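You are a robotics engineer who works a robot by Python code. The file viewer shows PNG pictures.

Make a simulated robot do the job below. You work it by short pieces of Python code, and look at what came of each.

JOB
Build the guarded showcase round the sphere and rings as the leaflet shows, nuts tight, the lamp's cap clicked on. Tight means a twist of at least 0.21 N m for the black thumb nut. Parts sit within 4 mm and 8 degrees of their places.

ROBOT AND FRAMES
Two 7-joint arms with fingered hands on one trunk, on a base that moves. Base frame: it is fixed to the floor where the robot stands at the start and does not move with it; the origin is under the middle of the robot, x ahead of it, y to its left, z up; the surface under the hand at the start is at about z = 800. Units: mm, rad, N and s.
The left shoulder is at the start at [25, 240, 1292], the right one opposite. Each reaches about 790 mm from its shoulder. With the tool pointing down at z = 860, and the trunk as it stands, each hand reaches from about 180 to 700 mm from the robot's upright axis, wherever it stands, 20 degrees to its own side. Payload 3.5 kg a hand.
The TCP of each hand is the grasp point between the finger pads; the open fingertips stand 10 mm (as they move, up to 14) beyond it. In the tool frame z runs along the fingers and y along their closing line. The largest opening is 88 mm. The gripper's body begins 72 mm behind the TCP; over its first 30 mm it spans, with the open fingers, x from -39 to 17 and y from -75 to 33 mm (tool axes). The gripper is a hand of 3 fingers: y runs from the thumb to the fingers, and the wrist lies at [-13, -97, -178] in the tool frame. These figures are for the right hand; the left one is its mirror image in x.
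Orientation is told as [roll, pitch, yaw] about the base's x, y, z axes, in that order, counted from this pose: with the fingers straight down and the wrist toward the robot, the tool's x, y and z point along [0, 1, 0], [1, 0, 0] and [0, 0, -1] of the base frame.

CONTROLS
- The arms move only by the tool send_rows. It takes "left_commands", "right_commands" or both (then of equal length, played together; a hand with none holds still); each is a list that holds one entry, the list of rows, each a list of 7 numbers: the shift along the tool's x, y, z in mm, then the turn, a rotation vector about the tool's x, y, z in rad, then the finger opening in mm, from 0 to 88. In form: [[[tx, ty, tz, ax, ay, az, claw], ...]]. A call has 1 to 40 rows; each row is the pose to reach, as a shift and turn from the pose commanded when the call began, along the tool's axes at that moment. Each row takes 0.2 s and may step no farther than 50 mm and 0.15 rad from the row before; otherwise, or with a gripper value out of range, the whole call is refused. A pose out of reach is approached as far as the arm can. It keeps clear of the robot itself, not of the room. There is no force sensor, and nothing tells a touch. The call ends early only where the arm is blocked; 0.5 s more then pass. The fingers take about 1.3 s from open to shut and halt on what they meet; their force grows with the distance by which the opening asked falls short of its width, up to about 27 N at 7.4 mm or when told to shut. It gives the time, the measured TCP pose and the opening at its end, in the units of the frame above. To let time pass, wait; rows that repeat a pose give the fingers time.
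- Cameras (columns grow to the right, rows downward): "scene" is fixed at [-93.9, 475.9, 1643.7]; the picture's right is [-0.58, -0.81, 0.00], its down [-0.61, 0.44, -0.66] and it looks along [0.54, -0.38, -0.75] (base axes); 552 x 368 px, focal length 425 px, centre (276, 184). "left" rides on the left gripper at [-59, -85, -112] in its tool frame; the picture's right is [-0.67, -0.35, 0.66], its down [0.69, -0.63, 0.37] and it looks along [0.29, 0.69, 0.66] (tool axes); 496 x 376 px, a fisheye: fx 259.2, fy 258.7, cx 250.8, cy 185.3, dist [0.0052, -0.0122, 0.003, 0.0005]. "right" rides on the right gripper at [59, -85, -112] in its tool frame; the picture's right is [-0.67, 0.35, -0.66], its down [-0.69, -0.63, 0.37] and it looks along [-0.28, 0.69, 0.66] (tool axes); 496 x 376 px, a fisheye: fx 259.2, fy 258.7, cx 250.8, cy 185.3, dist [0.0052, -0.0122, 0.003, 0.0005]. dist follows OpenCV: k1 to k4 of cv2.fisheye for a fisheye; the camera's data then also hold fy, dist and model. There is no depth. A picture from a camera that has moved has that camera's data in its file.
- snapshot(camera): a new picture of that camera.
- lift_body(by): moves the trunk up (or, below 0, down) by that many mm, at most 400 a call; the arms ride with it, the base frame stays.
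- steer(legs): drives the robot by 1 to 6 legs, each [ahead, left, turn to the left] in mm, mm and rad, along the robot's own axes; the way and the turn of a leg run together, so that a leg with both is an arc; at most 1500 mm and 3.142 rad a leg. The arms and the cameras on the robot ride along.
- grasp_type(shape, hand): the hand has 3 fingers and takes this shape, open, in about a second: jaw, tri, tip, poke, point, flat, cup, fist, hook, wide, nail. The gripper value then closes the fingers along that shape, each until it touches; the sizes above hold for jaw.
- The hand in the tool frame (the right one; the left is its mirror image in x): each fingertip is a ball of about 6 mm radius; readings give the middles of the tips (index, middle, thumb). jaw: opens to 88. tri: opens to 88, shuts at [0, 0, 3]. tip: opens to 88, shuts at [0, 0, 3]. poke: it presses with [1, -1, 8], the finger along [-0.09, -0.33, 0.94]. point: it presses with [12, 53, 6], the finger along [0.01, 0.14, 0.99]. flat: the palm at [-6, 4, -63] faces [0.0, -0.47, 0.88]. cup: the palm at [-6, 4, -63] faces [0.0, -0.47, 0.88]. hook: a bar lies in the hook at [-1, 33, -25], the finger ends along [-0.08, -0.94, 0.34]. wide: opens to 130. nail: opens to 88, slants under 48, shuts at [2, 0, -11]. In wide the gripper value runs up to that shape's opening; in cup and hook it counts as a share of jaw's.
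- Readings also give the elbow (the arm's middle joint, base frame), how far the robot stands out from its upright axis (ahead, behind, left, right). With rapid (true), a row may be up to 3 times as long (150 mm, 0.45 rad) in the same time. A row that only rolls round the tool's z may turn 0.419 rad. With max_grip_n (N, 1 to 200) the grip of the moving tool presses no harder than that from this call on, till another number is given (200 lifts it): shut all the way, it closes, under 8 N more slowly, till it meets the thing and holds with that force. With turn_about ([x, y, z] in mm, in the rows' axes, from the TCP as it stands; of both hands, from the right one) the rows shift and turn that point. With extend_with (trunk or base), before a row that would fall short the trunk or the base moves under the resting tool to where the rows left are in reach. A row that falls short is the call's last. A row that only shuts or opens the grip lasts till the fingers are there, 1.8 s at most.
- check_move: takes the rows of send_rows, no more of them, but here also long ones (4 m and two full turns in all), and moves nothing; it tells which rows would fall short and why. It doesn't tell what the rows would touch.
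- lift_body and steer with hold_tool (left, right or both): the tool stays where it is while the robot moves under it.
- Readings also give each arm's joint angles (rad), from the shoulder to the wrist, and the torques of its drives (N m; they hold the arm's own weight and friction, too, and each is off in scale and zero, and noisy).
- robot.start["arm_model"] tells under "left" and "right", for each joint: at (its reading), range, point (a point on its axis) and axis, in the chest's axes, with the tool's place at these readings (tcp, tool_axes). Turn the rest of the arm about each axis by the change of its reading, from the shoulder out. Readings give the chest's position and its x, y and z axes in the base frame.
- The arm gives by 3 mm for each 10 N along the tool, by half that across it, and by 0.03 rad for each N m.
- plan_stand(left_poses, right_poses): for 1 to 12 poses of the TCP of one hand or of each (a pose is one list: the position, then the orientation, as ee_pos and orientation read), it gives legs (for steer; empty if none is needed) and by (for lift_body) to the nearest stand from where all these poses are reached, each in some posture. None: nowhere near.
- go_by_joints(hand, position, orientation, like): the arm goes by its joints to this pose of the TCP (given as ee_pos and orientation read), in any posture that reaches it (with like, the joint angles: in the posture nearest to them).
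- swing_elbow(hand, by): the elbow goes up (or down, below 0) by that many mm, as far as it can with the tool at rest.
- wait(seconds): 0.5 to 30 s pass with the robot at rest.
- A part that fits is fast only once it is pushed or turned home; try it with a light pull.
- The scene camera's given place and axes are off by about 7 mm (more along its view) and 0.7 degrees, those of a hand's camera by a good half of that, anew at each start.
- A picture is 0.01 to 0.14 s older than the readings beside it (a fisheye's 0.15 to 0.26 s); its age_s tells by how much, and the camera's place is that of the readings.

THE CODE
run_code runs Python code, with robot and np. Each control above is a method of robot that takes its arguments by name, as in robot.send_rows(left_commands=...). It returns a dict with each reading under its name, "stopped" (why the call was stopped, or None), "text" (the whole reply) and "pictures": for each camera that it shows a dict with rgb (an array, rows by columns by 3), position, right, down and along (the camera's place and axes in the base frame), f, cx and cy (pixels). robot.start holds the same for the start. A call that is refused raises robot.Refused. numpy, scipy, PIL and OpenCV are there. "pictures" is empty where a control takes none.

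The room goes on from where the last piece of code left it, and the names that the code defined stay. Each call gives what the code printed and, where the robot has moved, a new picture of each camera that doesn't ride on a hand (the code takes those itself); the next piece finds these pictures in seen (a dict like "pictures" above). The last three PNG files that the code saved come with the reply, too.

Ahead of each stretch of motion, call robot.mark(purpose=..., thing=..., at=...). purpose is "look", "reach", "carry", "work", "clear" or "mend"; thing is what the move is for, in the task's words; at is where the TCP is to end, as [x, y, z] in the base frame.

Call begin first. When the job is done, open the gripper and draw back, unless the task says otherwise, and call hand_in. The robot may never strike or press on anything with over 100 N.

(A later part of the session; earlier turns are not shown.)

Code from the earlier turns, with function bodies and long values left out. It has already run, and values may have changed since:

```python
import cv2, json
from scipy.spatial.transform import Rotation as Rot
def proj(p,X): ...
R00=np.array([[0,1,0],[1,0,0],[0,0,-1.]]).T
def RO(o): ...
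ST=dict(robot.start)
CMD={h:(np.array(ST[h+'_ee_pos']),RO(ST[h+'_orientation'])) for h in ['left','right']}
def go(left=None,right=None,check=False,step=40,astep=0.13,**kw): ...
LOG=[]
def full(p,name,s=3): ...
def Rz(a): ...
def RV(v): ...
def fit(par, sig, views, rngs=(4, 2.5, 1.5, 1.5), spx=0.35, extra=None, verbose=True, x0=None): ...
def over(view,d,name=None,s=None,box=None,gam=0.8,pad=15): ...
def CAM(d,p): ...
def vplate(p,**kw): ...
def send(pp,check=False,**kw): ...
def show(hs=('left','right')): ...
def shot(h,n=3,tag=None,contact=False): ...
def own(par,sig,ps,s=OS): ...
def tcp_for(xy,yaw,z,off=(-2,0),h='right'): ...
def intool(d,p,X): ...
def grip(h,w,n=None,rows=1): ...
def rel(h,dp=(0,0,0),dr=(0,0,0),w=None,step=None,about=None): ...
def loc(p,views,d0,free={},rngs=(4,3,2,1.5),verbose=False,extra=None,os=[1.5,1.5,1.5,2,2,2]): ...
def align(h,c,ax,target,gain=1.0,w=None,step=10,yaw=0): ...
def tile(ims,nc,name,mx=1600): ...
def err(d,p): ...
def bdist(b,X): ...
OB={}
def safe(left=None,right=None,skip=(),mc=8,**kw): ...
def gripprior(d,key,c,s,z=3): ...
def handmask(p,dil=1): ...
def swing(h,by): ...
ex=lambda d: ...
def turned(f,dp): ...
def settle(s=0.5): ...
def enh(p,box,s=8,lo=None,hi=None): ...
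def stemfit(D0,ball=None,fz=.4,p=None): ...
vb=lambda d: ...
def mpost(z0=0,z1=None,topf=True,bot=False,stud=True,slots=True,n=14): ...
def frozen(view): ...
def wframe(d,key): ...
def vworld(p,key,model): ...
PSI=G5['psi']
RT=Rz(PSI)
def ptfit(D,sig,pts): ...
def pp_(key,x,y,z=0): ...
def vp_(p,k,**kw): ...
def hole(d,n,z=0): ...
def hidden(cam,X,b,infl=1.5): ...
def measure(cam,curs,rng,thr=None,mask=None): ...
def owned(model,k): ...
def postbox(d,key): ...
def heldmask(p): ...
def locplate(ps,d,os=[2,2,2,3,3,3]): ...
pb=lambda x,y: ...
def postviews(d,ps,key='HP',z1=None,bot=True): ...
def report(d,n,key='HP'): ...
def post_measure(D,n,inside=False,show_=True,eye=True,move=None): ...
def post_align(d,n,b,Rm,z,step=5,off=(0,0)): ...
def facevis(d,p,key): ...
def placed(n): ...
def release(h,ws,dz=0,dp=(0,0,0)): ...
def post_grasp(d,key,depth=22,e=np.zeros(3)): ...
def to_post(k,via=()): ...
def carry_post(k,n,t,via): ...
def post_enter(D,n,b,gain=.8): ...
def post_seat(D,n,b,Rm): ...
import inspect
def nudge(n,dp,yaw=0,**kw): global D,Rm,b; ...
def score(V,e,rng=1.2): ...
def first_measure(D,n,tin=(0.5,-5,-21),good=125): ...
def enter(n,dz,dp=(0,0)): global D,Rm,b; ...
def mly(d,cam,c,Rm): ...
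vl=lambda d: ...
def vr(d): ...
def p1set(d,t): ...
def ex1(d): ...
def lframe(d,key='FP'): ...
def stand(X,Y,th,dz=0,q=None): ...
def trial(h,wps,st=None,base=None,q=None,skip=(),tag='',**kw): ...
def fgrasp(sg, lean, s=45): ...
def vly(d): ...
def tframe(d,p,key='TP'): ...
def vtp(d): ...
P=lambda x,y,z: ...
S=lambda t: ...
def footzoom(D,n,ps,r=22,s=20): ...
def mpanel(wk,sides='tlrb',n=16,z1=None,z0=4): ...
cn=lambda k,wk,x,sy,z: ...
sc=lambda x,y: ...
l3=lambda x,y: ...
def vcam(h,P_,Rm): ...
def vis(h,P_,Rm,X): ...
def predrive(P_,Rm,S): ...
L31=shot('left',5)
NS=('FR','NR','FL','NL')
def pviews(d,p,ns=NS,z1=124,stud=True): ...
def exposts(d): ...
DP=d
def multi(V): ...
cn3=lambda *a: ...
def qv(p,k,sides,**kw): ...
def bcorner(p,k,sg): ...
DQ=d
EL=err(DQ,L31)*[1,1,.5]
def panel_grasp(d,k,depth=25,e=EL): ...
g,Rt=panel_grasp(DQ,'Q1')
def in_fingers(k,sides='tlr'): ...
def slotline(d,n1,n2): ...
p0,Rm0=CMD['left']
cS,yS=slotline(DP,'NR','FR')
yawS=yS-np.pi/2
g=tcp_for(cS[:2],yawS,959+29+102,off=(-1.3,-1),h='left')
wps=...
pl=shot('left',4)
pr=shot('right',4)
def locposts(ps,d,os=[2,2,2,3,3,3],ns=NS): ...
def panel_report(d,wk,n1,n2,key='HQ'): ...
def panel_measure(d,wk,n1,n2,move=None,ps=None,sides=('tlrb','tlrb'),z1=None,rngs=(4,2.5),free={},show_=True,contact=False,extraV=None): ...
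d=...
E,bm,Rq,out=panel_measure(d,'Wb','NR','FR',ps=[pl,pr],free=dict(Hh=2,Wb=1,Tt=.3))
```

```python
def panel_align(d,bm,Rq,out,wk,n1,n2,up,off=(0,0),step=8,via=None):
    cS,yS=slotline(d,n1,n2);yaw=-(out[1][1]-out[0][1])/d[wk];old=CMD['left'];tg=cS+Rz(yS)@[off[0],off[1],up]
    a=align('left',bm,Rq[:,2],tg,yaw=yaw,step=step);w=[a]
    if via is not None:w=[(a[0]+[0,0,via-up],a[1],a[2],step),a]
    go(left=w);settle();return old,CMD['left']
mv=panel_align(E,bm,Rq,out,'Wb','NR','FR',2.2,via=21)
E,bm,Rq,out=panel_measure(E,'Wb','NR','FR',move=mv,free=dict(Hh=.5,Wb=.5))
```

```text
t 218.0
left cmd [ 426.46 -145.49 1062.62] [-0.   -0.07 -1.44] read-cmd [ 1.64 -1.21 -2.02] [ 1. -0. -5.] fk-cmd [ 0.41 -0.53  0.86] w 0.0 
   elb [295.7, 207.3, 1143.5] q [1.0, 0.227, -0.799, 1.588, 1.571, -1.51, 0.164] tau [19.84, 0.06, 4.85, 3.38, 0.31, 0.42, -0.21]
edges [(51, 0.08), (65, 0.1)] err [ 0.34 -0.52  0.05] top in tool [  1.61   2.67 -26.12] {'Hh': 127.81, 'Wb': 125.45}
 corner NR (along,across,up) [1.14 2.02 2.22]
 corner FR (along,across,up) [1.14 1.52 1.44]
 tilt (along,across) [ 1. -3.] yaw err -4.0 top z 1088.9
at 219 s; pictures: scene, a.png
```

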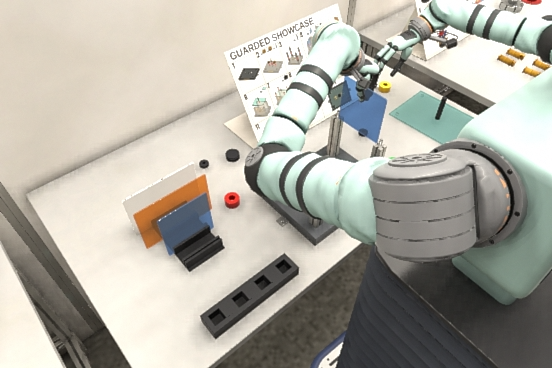

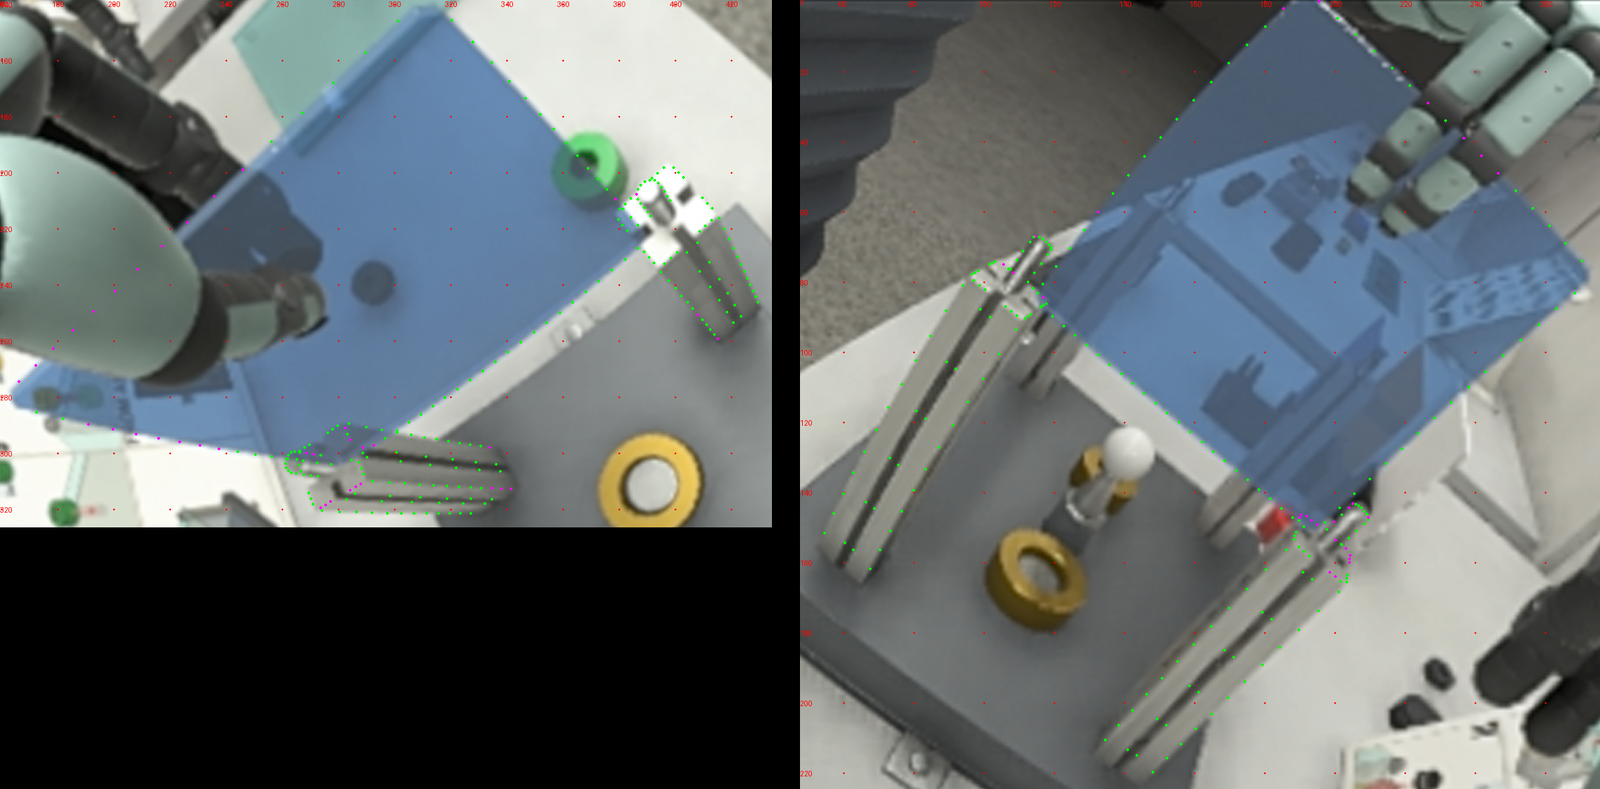

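```python
import builtins
_pm=panel_measure
src=inspect.getsource(panel_measure).replace("{k:round(float(d[k]),2) for k in free}","{k:np.round(d[k],2) for k in free}");exec(src);PMsrc=src
def pnudge(wk,n1,n2,dp,yaw=0,**kw):
    global E,bm,Rq,out
    cS,yS=slotline(E,n1,n2);old=CMD['left'];go(left=[rel('left',Rz(yS)@np.array(dp,float),[0,0,yaw],step=4,about=bm)]);settle()
    E,bm,Rq,out=panel_measure(E,wk,n1,n2,move=(old,CMD['left']),**kw)
def czoom(E,wk,ns,r=16):
    ims=[]
    for p in E['_ps']:
        for n in ns:
            uv=proj(CAM(E,p),E['T'+n]);v=multi([vworld(p,'HQ',mpanel(wk,'lrb',n=50))]+pviews(E,p,(n,)))
            ims.append(over(v,E,box=(uv[0]-r,uv[1]-r,uv[0]+r,uv[1]+r),s=18))
    tile(ims,2,'b.png')
E,bm,Rq,out=panel_measure(E,'Wb','NR','FR',ps=E['_ps'],free=dict(TNR=[.5,.5,.4],TFR=[.5,.5,.4],TNR_a=[3,3,10],TFR_a=[3,3,10]),show_=False)
m=(out[0]+out[1])/2
pnudge('Wb','NR','FR',[-.8*m[0],-.8*m[1],-.5],-(out[1][1]-out[0][1])/126,show_=False);czoom(E,'Wb',('NR','FR'))
```

```text
edges [(51, 0.08), (65, 0.09)] err [ 0.87 -0.06 -0.32] top in tool [  1.6    2.7  -26.06] {'TNR': array([ 358.22, -154.56,  958.6 ]), 'TFR': array([ 497.4 , -141.63,  959.5 ]), 'TNR_a': array([ 2.41, -1.  , 15.6 ]), 'TFR_a': array([ 3.03, -2.18, -8.73])}
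 corner NR (along,across,up) [1.25 1.98 2.17]
 corner FR (along,across,up) [1.25 1.33 1.05]
 tilt (along,across) [ 2. -1.] yaw err -5.2 top z 1088.5
t 219.2
left cmd [ 425.58 -146.92 1062.12] [-0.   -0.07 -1.44] read-cmd [ 1.32  0.02 -0.42] [ 2.  1. -1.] fk-cmd [-0.01 -1.78  2.81] w 0.0 
   elb [296.2, 203.2, 1143.0] q [1.004, 0.223, -0.803, 1.592, 1.562, -1.508, 0.18] tau [18.71, 0.78, 4.65, 3.2, 0.39, 0.33, -0.21]
edges [(48, 0.06), (65, 0.2)] err [0.41 0.02 0.94] top in tool [  1.69   0.08 -26.24] {}
 corner NR (along,across,up) [-1.16 -0.59  3.47]
 corner FR (along,across,up) [-1.2   2.56  1.33]
 tilt (along,across) [ 9. 15.] yaw err 25.2 top z 1089.2
at 220 s; pictures: scene, b.png
```

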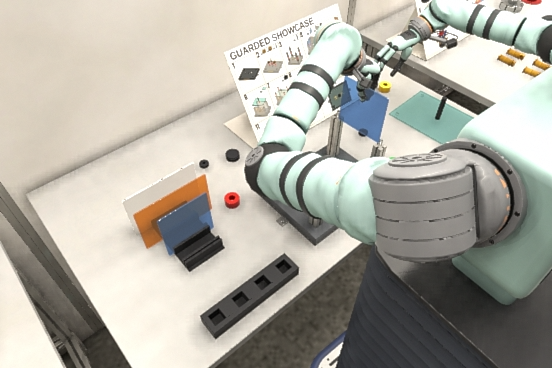

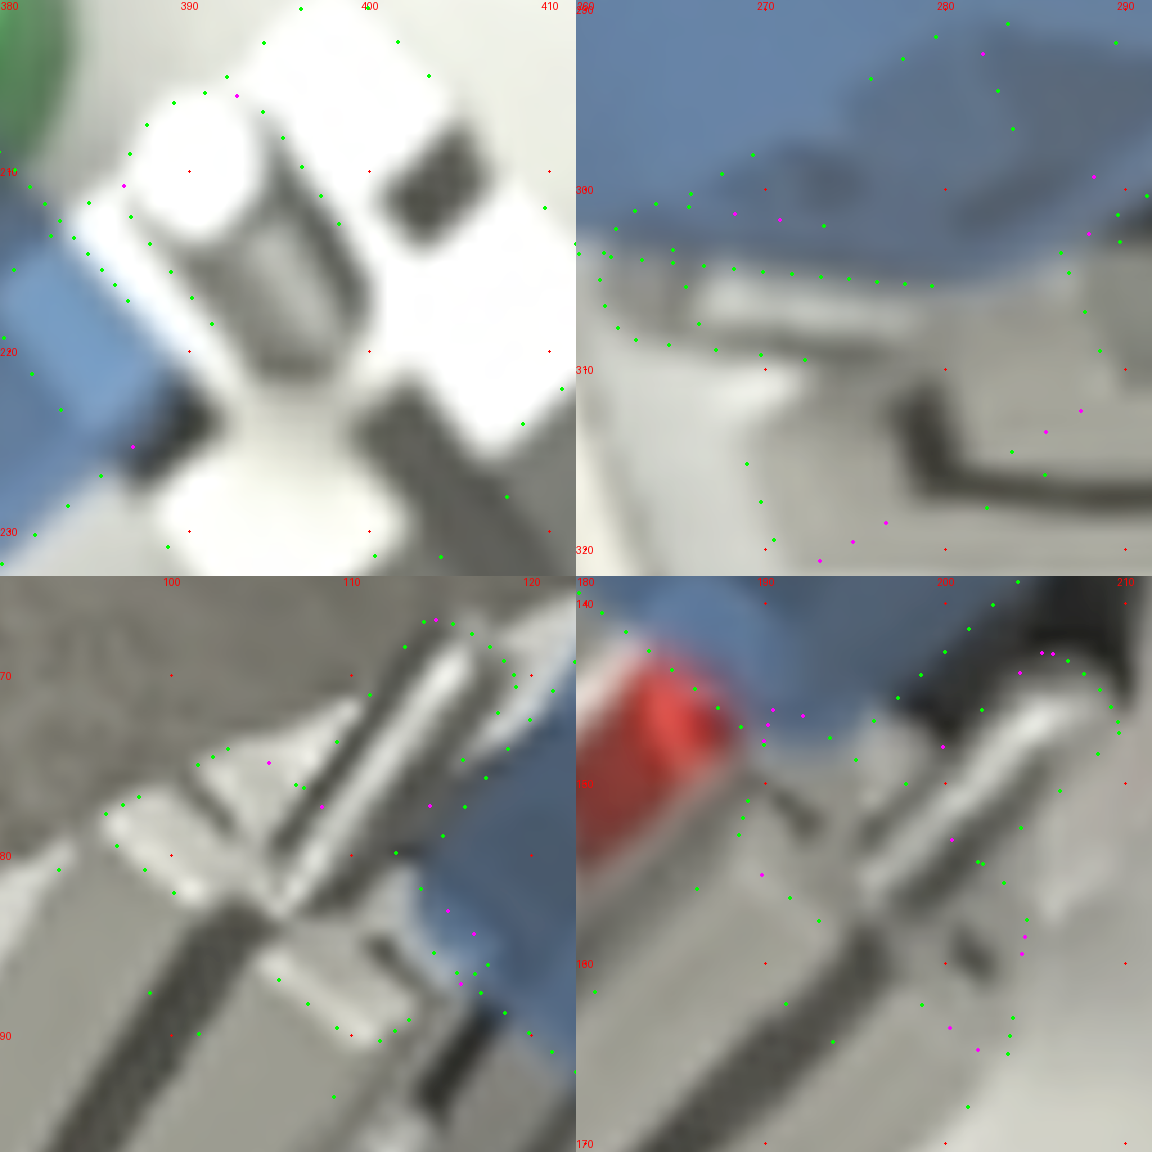

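```python
print(ST['left_fingertips']);settle(1.0);print(ST['left_fingertips'])
E,bm,Rq,out=panel_measure(E,'Wb','NR','FR')
```

```text
[[-3.8, 5.4, 2.9], [10.7, 5.2, 2.9], [-0.1, -5.1, 1.9]]
[[-3.8, 5.4, 2.9], [10.7, 5.2, 2.9], [-0.1, -5.1, 1.9]]
edges [(49, 0.1), (67, 0.18)] err [0.53 0.02 1.  ] top in tool [  1.64   0.35 -26.04] {}
 corner NR (along,across,up) [-1.1  -0.75  3.37]
 corner FR (along,across,up) [-1.16  3.07  1.2 ]
 tilt (along,across) [10. 12.] yaw err 30.4 top z 1089.1
at 221 s; pictures: scene, a.png
```

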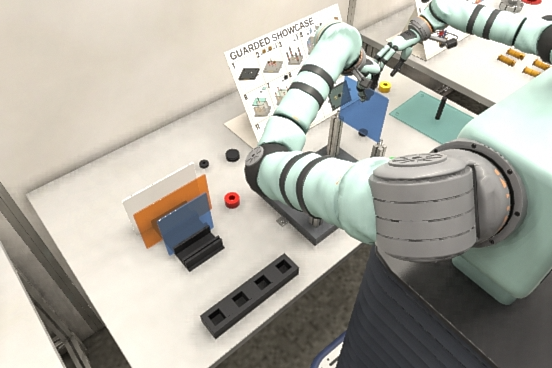

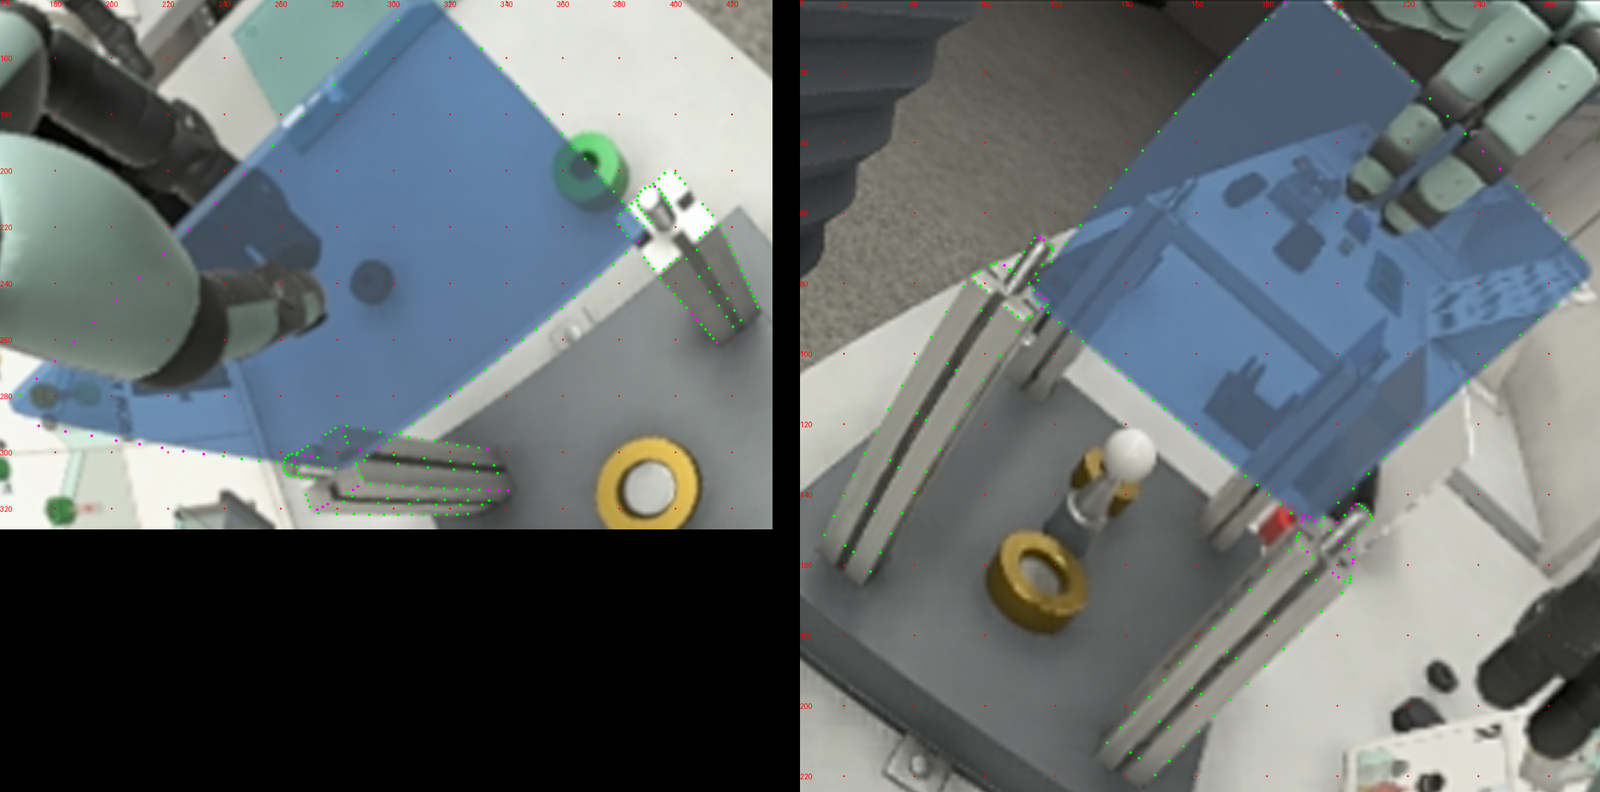

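```python
def panel_search(d,wk,ps,yaws=(-80,-40,0,40,80),tilts=(-40,0,40),sides=('tlrb','tlrb')):
    d=locposts(ps,dict(d));d['_c']=np.array(d['HQ']);V=[vworld(p,'HQ',mpanel(wk,s_,z0=6)) for p,s_ in zip(ps,sides)];c,Rq=wframe(d,'HQ');g=c-Rq[:,2]*28;best=None
    for yw in yaws:
        for t in tilts:
            e=dict(d);e['HQ_a']=d['HQ_a']+np.r_[Rq[:2,1]*t,yw];e['HQ']=g+wframe(e,'HQ')[1][:,2]*28
            e=fit(e,dict(HQ=3,HQ_a=[40,40,60]),V,rngs=(5,2.5,1.5),verbose=False);sc=score(V,e)
            if best is None or sc>best[0]:best=(sc,e)
    print('score',round(best[0]));return best[1]
p0,Rm0=CMD['left'];send({'left':[(p0+[0,0,.8],Rm0,0.)]},max_grip_n=5);settle(0.8);print(ST['left_fingertips'],ST['left_width'])
pl=shot('left',4);handmask(pl,2);pr=shot('right',4);handmask(pr)
E=panel_search(E,'Wb',[pl,pr]);E,bm,Rq,out=panel_measure(E,'Wb','NR','FR',ps=[pl,pr],rngs=(1.5,))
```

```text
[[-6.0, 5.0, 4.9], [9.3, 6.4, 3.2], [-0.7, -6.3, 2.2]] 0.0
score 94
edges [(49, 0.07), (61, 0.07)] err [ 0.59 -0.2   0.82] top in tool [  0.67   2.23 -25.94] {}
 corner NR (along,across,up) [1.3  2.13 2.39]
 corner FR (along,across,up) [1.28 1.83 3.47]
 tilt (along,across) [-16. -11.] yaw err -2.4 top z 1089.8
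at 222 s; pictures: scene, a.png
```

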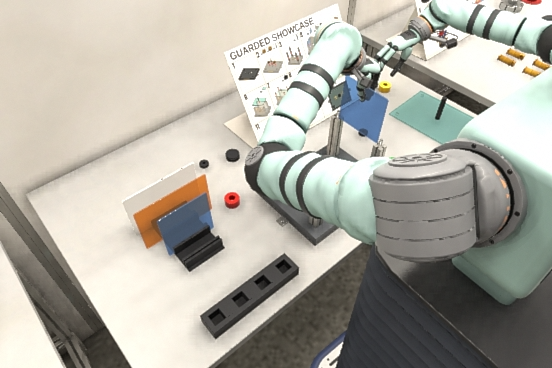

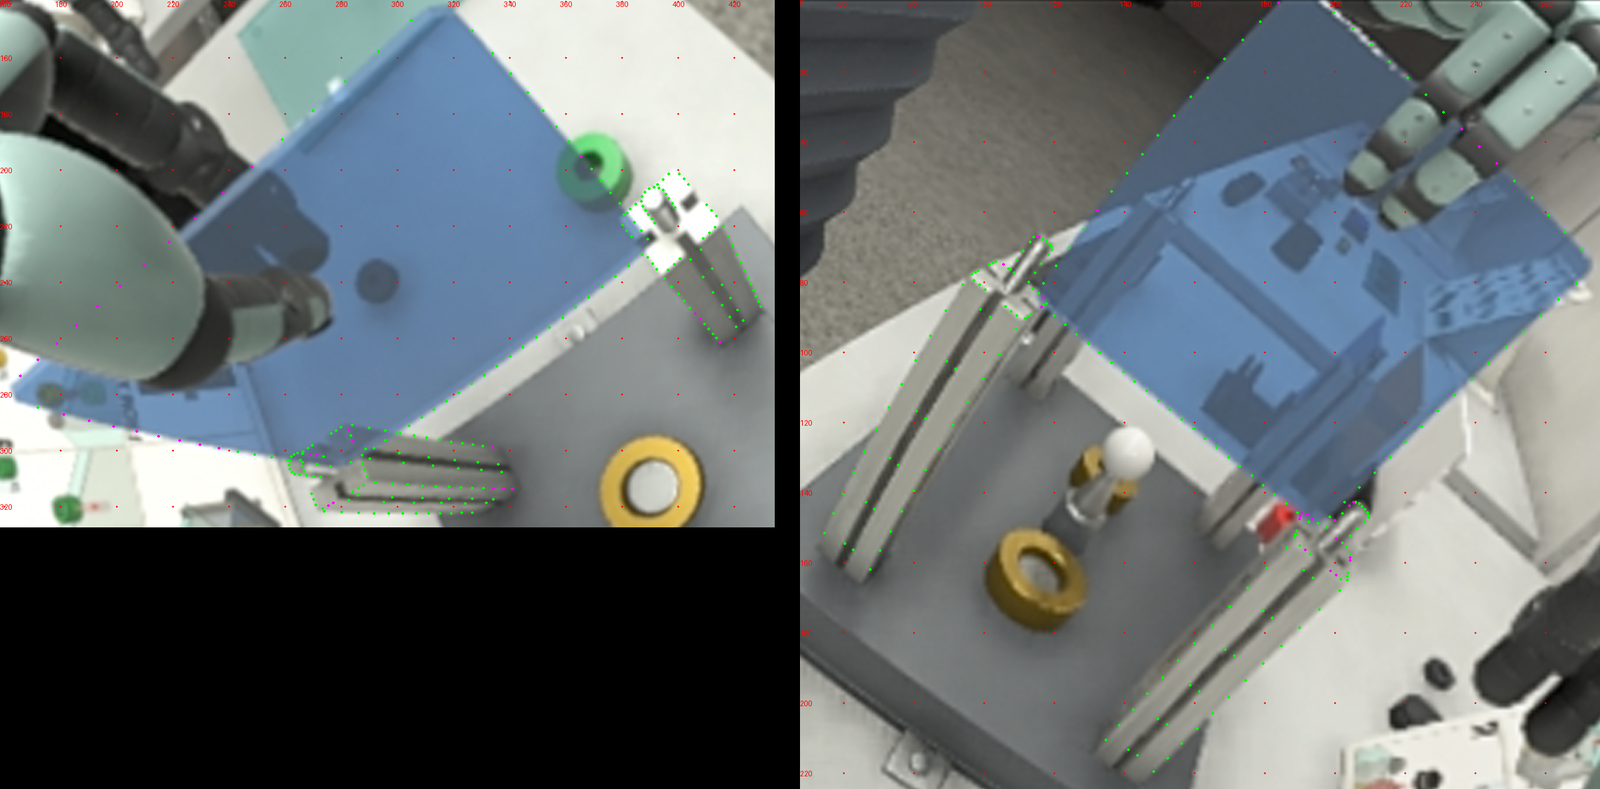

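```python
def panelmask(p):
    handmask(p,2);m=LOG[p['id']]['mask'];k=np.zeros(m.shape,np.uint8)
    cv2.fillPoly(k,[np.array([(150,268),(200,281),(225,282),(245,270),(280,259),(330,259),(330,375),(120,375),(120,290)],np.int32)],1);m&=~(k>0)
PMsrc=PMsrc.replace("handmask(pl,2)","panelmask(pl)");exec(PMsrc)
pnudge('Wb','NR','FR',[-1.0,-1.7,-.9],0.002);print(ST['left_fingertips'])
```

```text
t 222.6
left cmd [ 424.75 -148.71 1062.02] [-0.   -0.07 -1.43] read-cmd [ 1.95 -0.69 -0.12] [ 2.  1. -3.] fk-cmd [ 0.26 -0.72  2.53] w 0.0 
   elb [298.6, 200.3, 1143.3] q [1.004, 0.222, -0.805, 1.592, 1.56, -1.506, 0.185] tau [19.91, -0.27, 4.74, 3.12, 0.27, 0.4, -0.25]
edges [(58, 0.09), (61, 0.11)] err [ 0.67 -0.17  0.72] top in tool [  0.47   2.63 -25.52] {}
 corner NR (along,across,up) [-0.22 -0.91  1.17]
 corner FR (along,across,up) [-0.24  1.24  1.88]
 tilt (along,across) [-13. -14.] yaw err 17.2 top z 1088.4
[[-6.0, 5.0, 4.9], [9.3, 6.4, 3.2], [-0.7, -6.3, 2.2]]
at 223 s; pictures: scene, a.png
```

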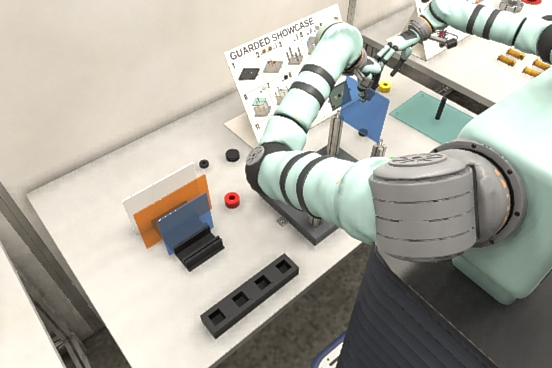

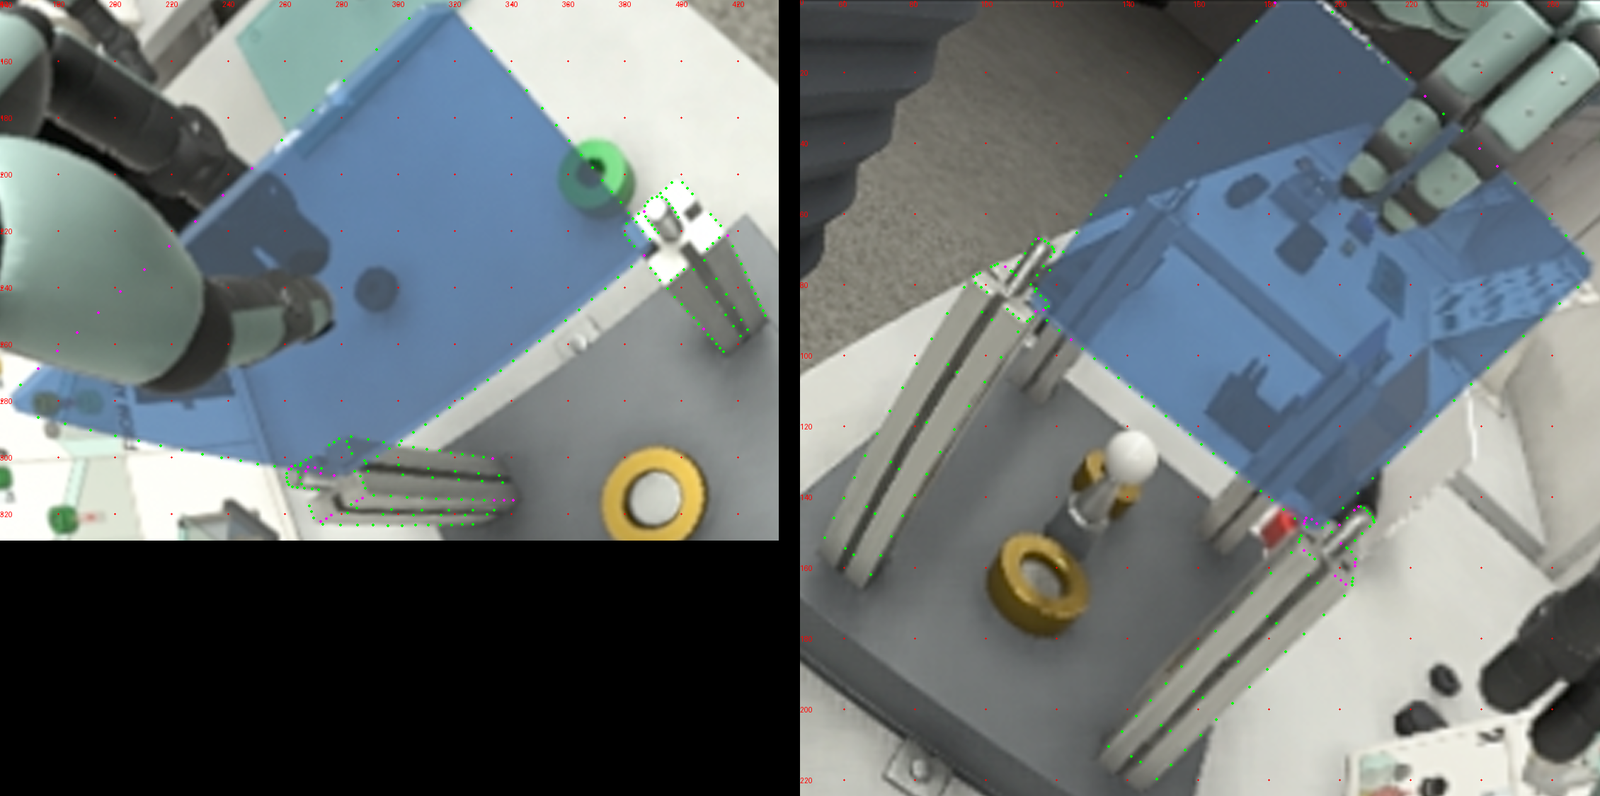

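```python
pnudge('Wb','NR','FR',[0.2,-0.15,0.0],-0.016,show_=False);print(ST['left_fingertips']);czoom(E,'Wb',('NR','FR'))
```

```text
t 223.6
left cmd [ 424.95 -148.79 1062.02] [-0.   -0.07 -1.45] read-cmd [ 1.55 -0.41  0.08] [3. 2. 4.] fk-cmd [0.13 0.05 1.85] w 0.0 
   elb [298.6, 200.3, 1143.3] q [1.005, 0.222, -0.805, 1.588, 1.567, -1.51, 0.176] tau [19.94, 0.04, 5.27, 2.7, 0.34, 0.36, -0.26]
edges [(59, 0.08), (63, 0.1)] err [ 0.2  -0.03  0.97] top in tool [  0.5    2.02 -25.81] {}
 corner NR (along,across,up) [-0.65 -0.04  1.77]
 corner FR (along,across,up) [-0.66  0.52  2.27]
 tilt (along,across) [-11.  -9.] yaw err 4.5 top z 1088.9
[[-6.0, 5.0, 4.9], [9.3, 6.4, 3.2], [-0.7, -6.3, 2.2]]
at 224 s; pictures: scene, b.png
```

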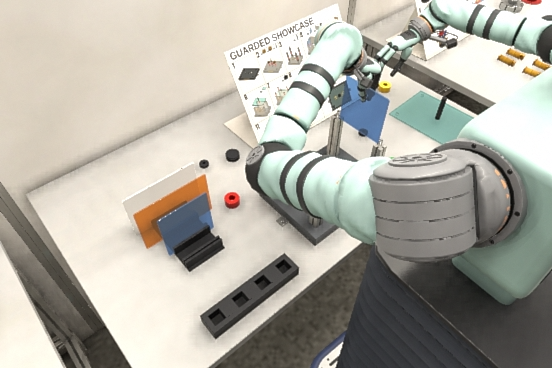

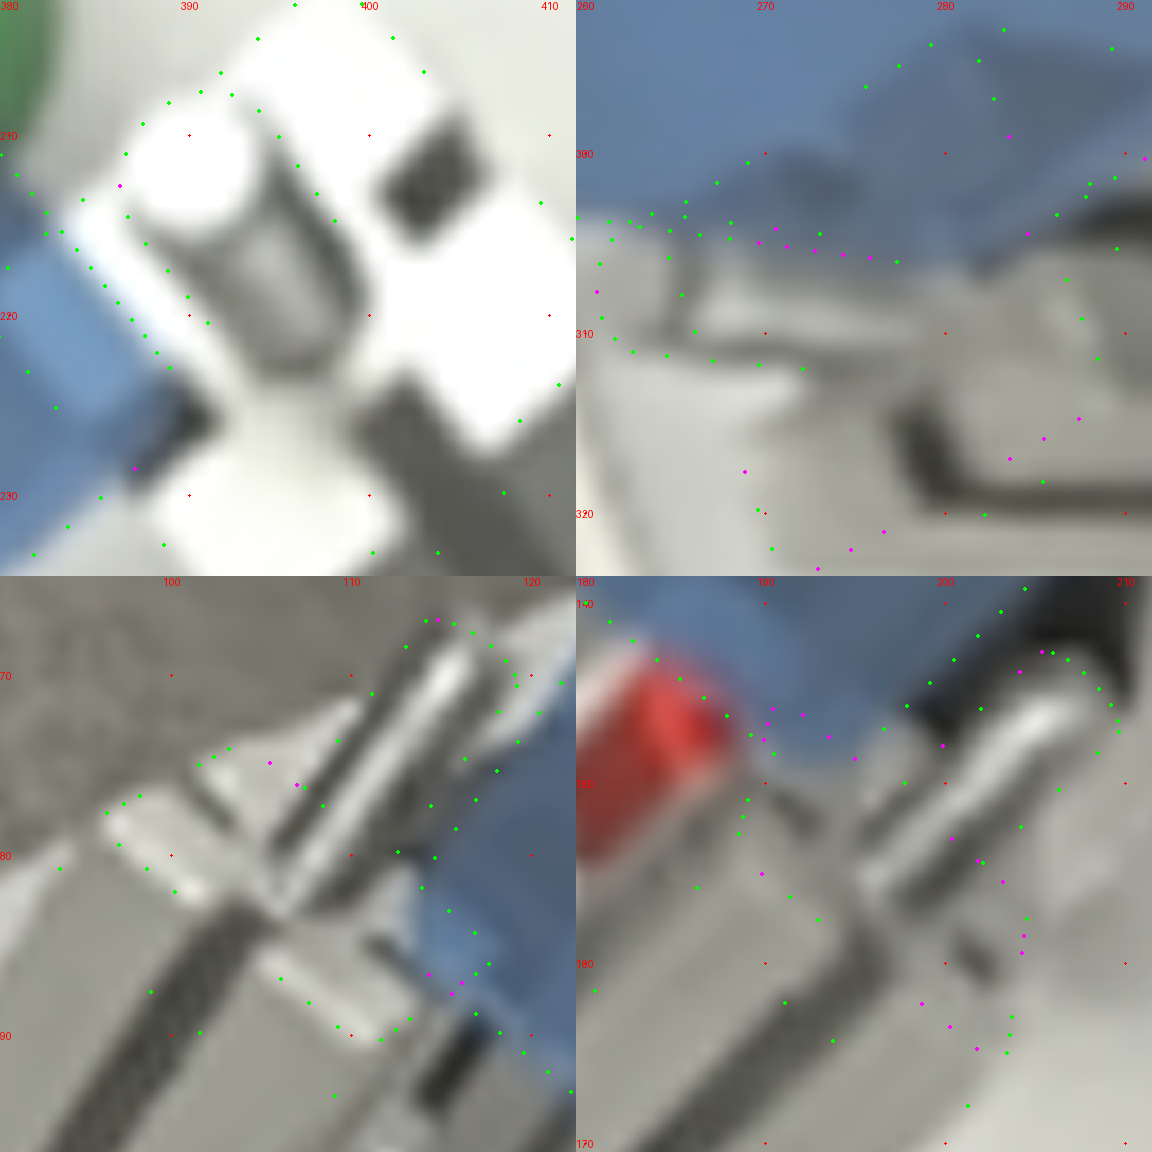

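```python
def penter(wk,n1,n2,dz,dp=(0,0),yaw=0,**kw):
    global E,bm,Rq,out
    cS,yS=slotline(E,n1,n2);old=CMD['left'];p1,Rm1,_=rel('left',Rz(yS)@[dp[0],dp[1],0],[0,0,yaw],about=bm)
    send({'left':[(p1+[0,0,-dz*f],Rm1,0.) for f in(.15,.5,1)]});settle();show(['left'])
    E,bm,Rq,out=panel_measure(E,wk,n1,n2,move=(old,CMD['left']),contact=True,**kw)
penter('Wb','NR','FR',6.5,(0.45,-0.25),-0.003)
```

```text
t 225.6
left cmd [ 425.42 -149.   1055.52] [-0.   -0.07 -1.45] read-cmd [-0.02 -0.7   0.28] [ 4.  4. -2.] fk-cmd [-0.68 -1.39  2.22] w 0.0 
   elb [295.6, 202.9, 1138.8] q [0.997, 0.215, -0.81, 1.574, 1.564, -1.499, 0.15] tau [19.76, 0.28, 5.0, 3.04, 0.36, 0.41, -0.19]
edges [(57, 0.07), (66, 0.14)] err [-0.13 -0.63  0.7 ] top in tool [  0.71   2.01 -26.01] {}
 corner NR (along,across,up) [-0.99 -0.38 -4.49]
 corner FR (along,across,up) [-0.99 -0.01 -4.61]
 tilt (along,across) [ -6. -12.] yaw err 3.0 top z 1082.3
at 226 s; pictures: scene, a.png
```

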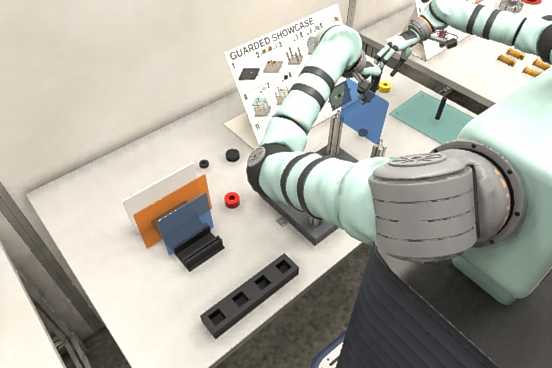

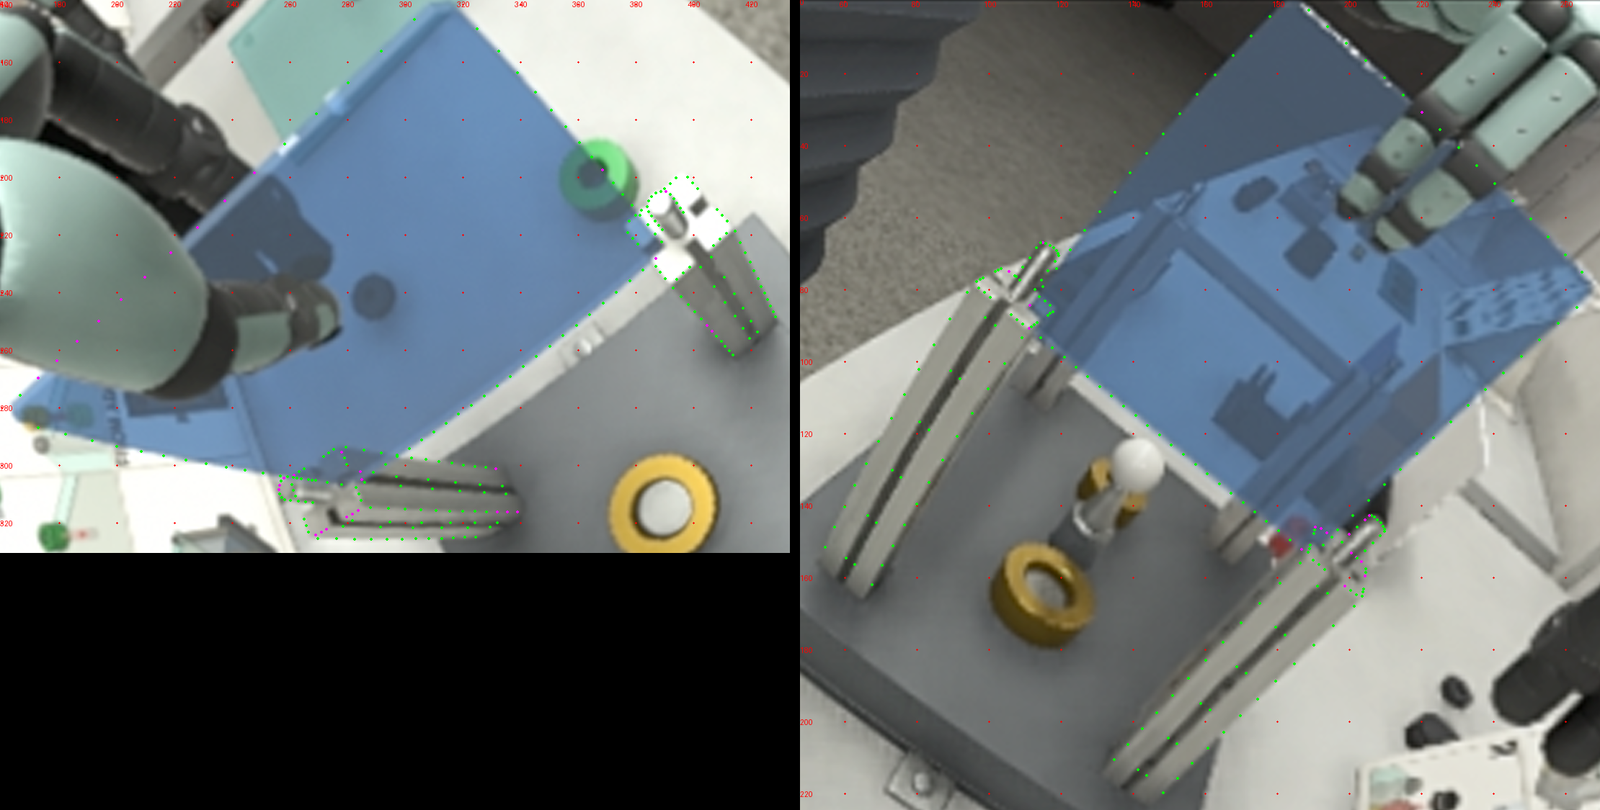

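```python
def pslide(wk,n1,n2,extra=1.5,**kw):
    global E,bm,Rq,out
    cS,yS=slotline(E,n1,n2);old=CMD['left'];yaw=-(out[1][1]-out[0][1])/E[wk]
    a=align('left',bm,Rq[:,2],np.r_[cS[:2],bm[2]-14],yaw=yaw,step=10);cB=(hole(E,n1)+hole(E,n2))/2
    end=a[0]+np.r_[(cB-cS)[:2]*.15,cB[2]-(bm[2]-14)-extra]
    robot.mark(purpose='work',thing='panel, slid down its slots',at=end.tolist())
    safe(left=[a,(end+[0,0,14],a[1],0,22),(end,a[1],0,8)],mc=0);settle()
    E,bm,Rq,out=panel_measure(E,wk,n1,n2,move=(old,(CMD['left'][0]+[0,0,extra],CMD['left'][1])),contact=True,**kw)
pslide('Wb','NR','FR',sides=('tb','tb'))
```

```text
9 rows: every row is in reach
  left elbow z min 1084 end [ 250.3   189.6  1083.55] q [ 0.78  0.14 -0.85  1.35  1.39 -1.26 -0.21] | clear {'postFR': (39, 'palm', 8)}
t 227.6
left cmd [ 426.89 -147.35  928.64] [-0.01 -0.08 -1.46] read-cmd [1.01 0.85 1.26] [-1.  1.  1.] fk-cmd [-0.06 -0.96  3.16] w 0.0 
   elb [258.1, 198.0, 1093.3] q [0.826, 0.169, -0.915, 1.36, 1.419, -1.204, -0.192] tau [14.74, -0.45, 2.69, 2.36, 0.19, -0.07, -0.25]
edges [(23, 0.15), (33, 0.24)] err [0.62 0.51 1.79] top in tool [ -0.22   2.54 -26.84] {}
 corner NR (along,across,up) [  -0.02    0.96 -129.07]
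 corner FR (along,across,up) [  -0.02    1.41 -129.89]
 tilt (along,across) [-1. -3.] yaw err 3.6 top z 957.4
at 228 s; pictures: scene, a.png
```

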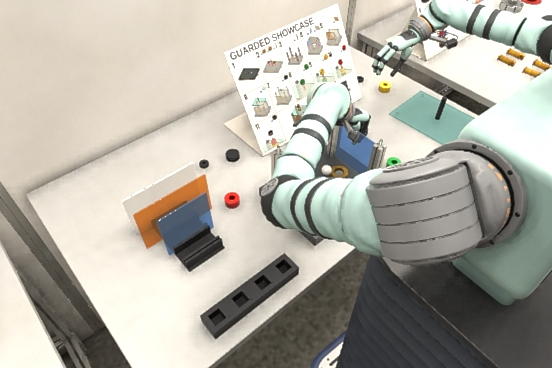

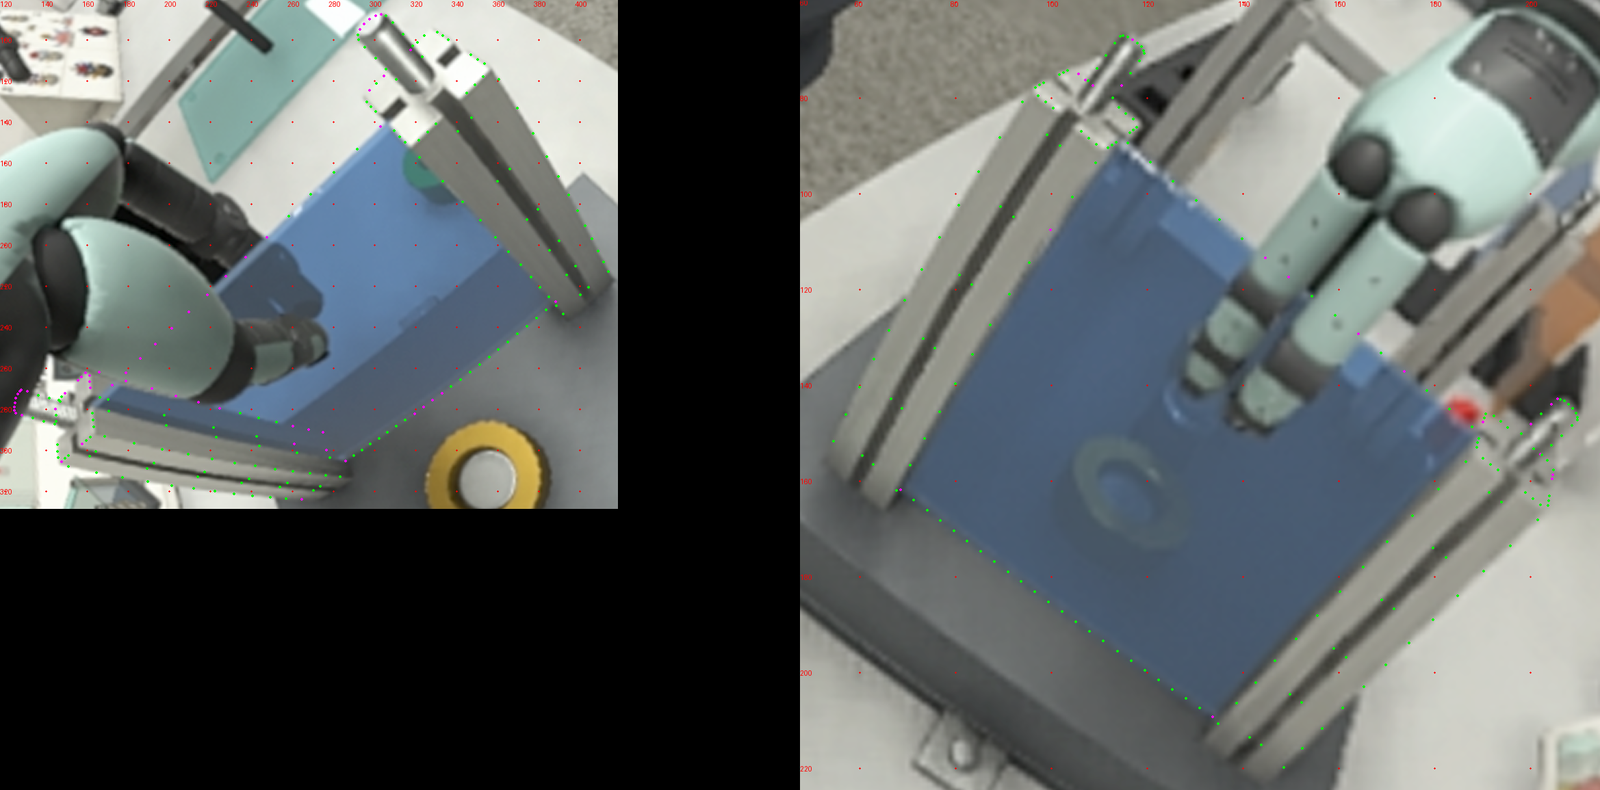

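```python
def prelease(name,n1,n2):
    p0,Rm0=CMD['left'];robot.mark(purpose='clear',thing='panel',at=(p0+[0,0,75]).tolist())
    send({'left':[(p0+[0,0,1],Rm0,12.),(p0+[0,0,2],Rm0,24.),(p0+[0,0,6],Rm0,26.)]},max_grip_n=200);print('opening',ST['left_width'],ST['left_fingertips'])
    cS,yS=slotline(DP,n1,n2);ln=np.linalg.norm(DP['T'+n1]-DP['T'+n2])/2
    OB[name]=(cS-[0,0,66],np.array([ln,2,64.]),Rz(yS));assert ST['left_width']>12
def to_panel(k,via,skip):
    g,Rt=panel_grasp(DQ,k,e=EL+[0.7,0,0]);p0,Rm0=CMD['left']
    robot.mark(purpose='reach',thing='next panel',at=g.tolist())
    safe(left=[(p0+[0,0,30],Rm0,26,20),(p0+[0,4,72],Rm0,26,35)]+via+[(g-Rt[:,2]*80,Rt,26),(g-Rt[:,2]*45,Rt,26,25),(g,Rt,26,20)],skip=skip,mc=3);settle()
prelease('sideR','NR','FR')
to_panel('Q2',[((440,100,1020),PSI-.6)],('pb2','sideR'));t=in_fingers('Q2')
```

```text
opening 15.8 [[-5.1, 16.1, 2.8], [9.3, 14.6, 3.7], [1.0, -15.0, 2.8]]
21 rows: every row is in reach
  left elbow z min 1097 end [ 123.1   414.88 1112.32] q [ 0.35  0.9  -0.5   1.68  0.91 -1.19  0.96] | clear {'po': (24, 'knuckle', 20)}
t 234.0
left cmd [485.01 308.64 907.28] [-0.    0.02  0.09] read-cmd [-0.11  2.16 -0.28] [ 1.  6. -2.] fk-cmd [-0.8   1.06  1.37] w 24.3 
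   elb [121.3, 419.1, 1115.4] q [0.356, 0.909, -0.511, 1.686, 0.92, -1.187, 0.972] tau [12.82, 6.1, 5.04, 3.21, 0.07, 0.17, -0.18]
top in tool [ -0.24  -1.15 -26.51]
at 234 s; pictures: scene, a.png
```

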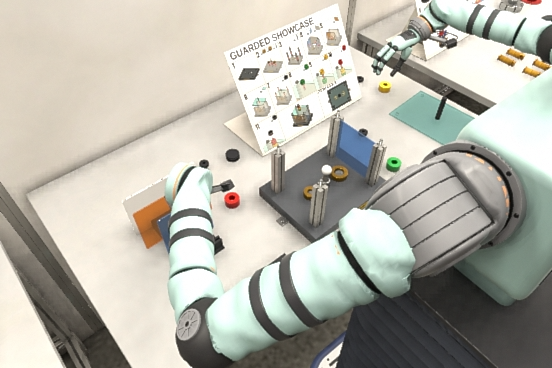

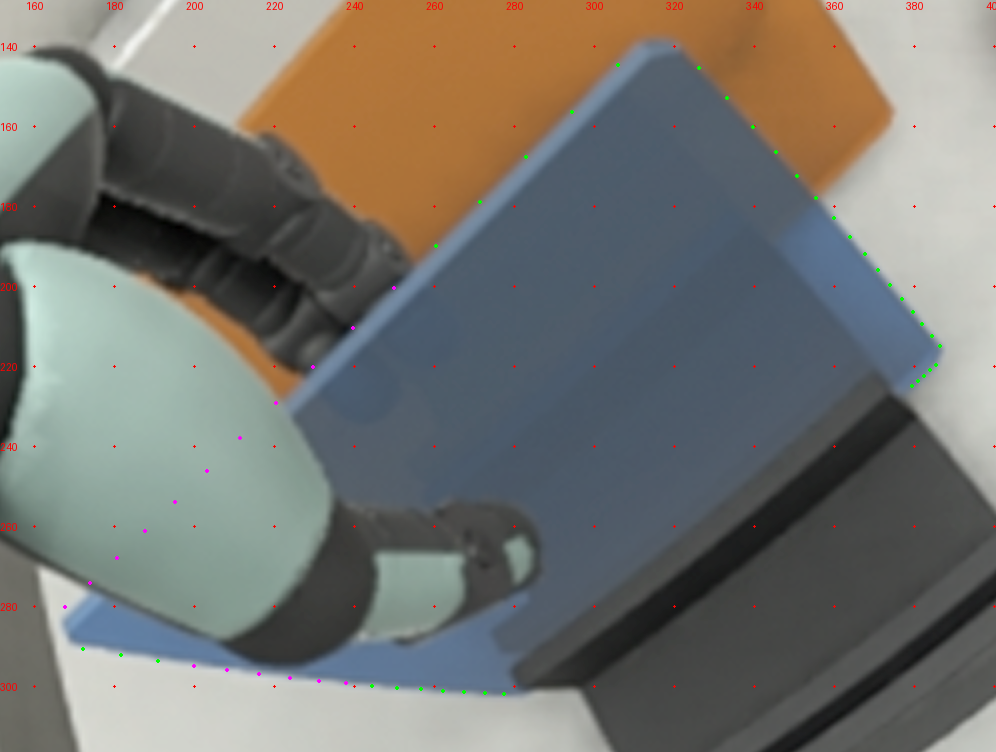

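```python
RREL=RO([0,-.07,-1.45]).T@Rz(yS)@Rz(-np.pi/2);TREL=np.array([0.,2.0,-26.3])
def carry_panel(k,ob,wk,n1,n2,turn,via,t,dy=-.5):
    p0,Rm0=CMD['left']
    send({'left':[(p0+Rm0@[np.clip(t[0]-1,-2,2),np.clip(t[1]+.7,-2,2),0],Rm0,12.)]},max_grip_n=5);grip('left',0,5)
    p0,Rm0=CMD['left'];OB.pop(ob);cS,yS=slotline(DP,n1,n2);Rq=Rz(yS-np.pi/2);Rt=Rq@RREL.T
    g=cS+[0,0,27+128]-Rt@(TREL+[1,0,0]);robot.mark(purpose='carry',thing='panel',at=[g[0],g[1],930])
    safe(left=[(p0-Rm0[:,2]*40,Rm0,0,16)]+via+[(g+[0,8,6],Rt),(g,Rt,0,20)],mc=5);settle();print(ST['left_fingertips'])
    pl=shot('left',4);panelmask(pl);pr=shot('right',4);handmask(pr)
    d=dict(E);d['HQ']=pl['P']+pl['Rm']@(TREL+[1,0,0]);d['HQ_a']=np.array([0,0,(yS-np.pi/2-PSI)*1000]);return d,[pl,pr]
d,ps=carry_panel('Q2','pb2','Wb','NL','FL',-1,[((472,300,1010),PSI,0,35),((445,255,1070),PSI-.2),((420,150,1095),PSI-1.0)],t)
d=panel_search(d,'Wb',ps,yaws=(-60,0,60),tilts=(-50,0,50));E,bm,Rq,out=panel_measure(d,'Wb','NL','FL',ps=ps,rngs=(1.5,))
```

```text
grip left 0.6 [[-4.8, 3.7, 3.0], [9.8, 4.8, 2.3], [-0.3, -6.9, 1.9]]
19 rows: every row is in reach
  left elbow z min 1116 end [ 236.41  367.69 1155.55] q [ 0.79  0.76 -0.59  1.95  1.94 -1.58  0.03] | clear {'po': (31, 'knuckle', 0)}
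t 241.1
left cmd [ 408.56   51.16 1087.67] [ 0.   -0.07 -1.45] read-cmd [ 0.64 -0.36 -0.77] [ 3.  1. -1.] fk-cmd [-1.26 -0.46  1.14] w 0.0 
   elb [235.8, 368.5, 1155.2] q [0.794, 0.761, -0.592, 1.962, 1.944, -1.59, 0.038] tau [16.76, 3.36, 5.38, 1.62, 0.34, 0.46, -0.26]
[[-4.9, 2.6, 4.1], [9.7, 4.5, 3.7], [0.4, -7.8, 2.4]]
score 97
edges [(59, 0.14), (68, 0.14)] err [ 0.94 -1.07  0.21] top in tool [  1.75  -0.9  -24.01] {}
 corner NL (along,across,up) [ 1.17 -1.75 25.45]
 corner FL (along,across,up) [ 1.12 -5.43 24.6 ]
 tilt (along,across) [ 3. 39.] yaw err -29.3 top z 1111.8
at 242 s; pictures: scene, a.png
```

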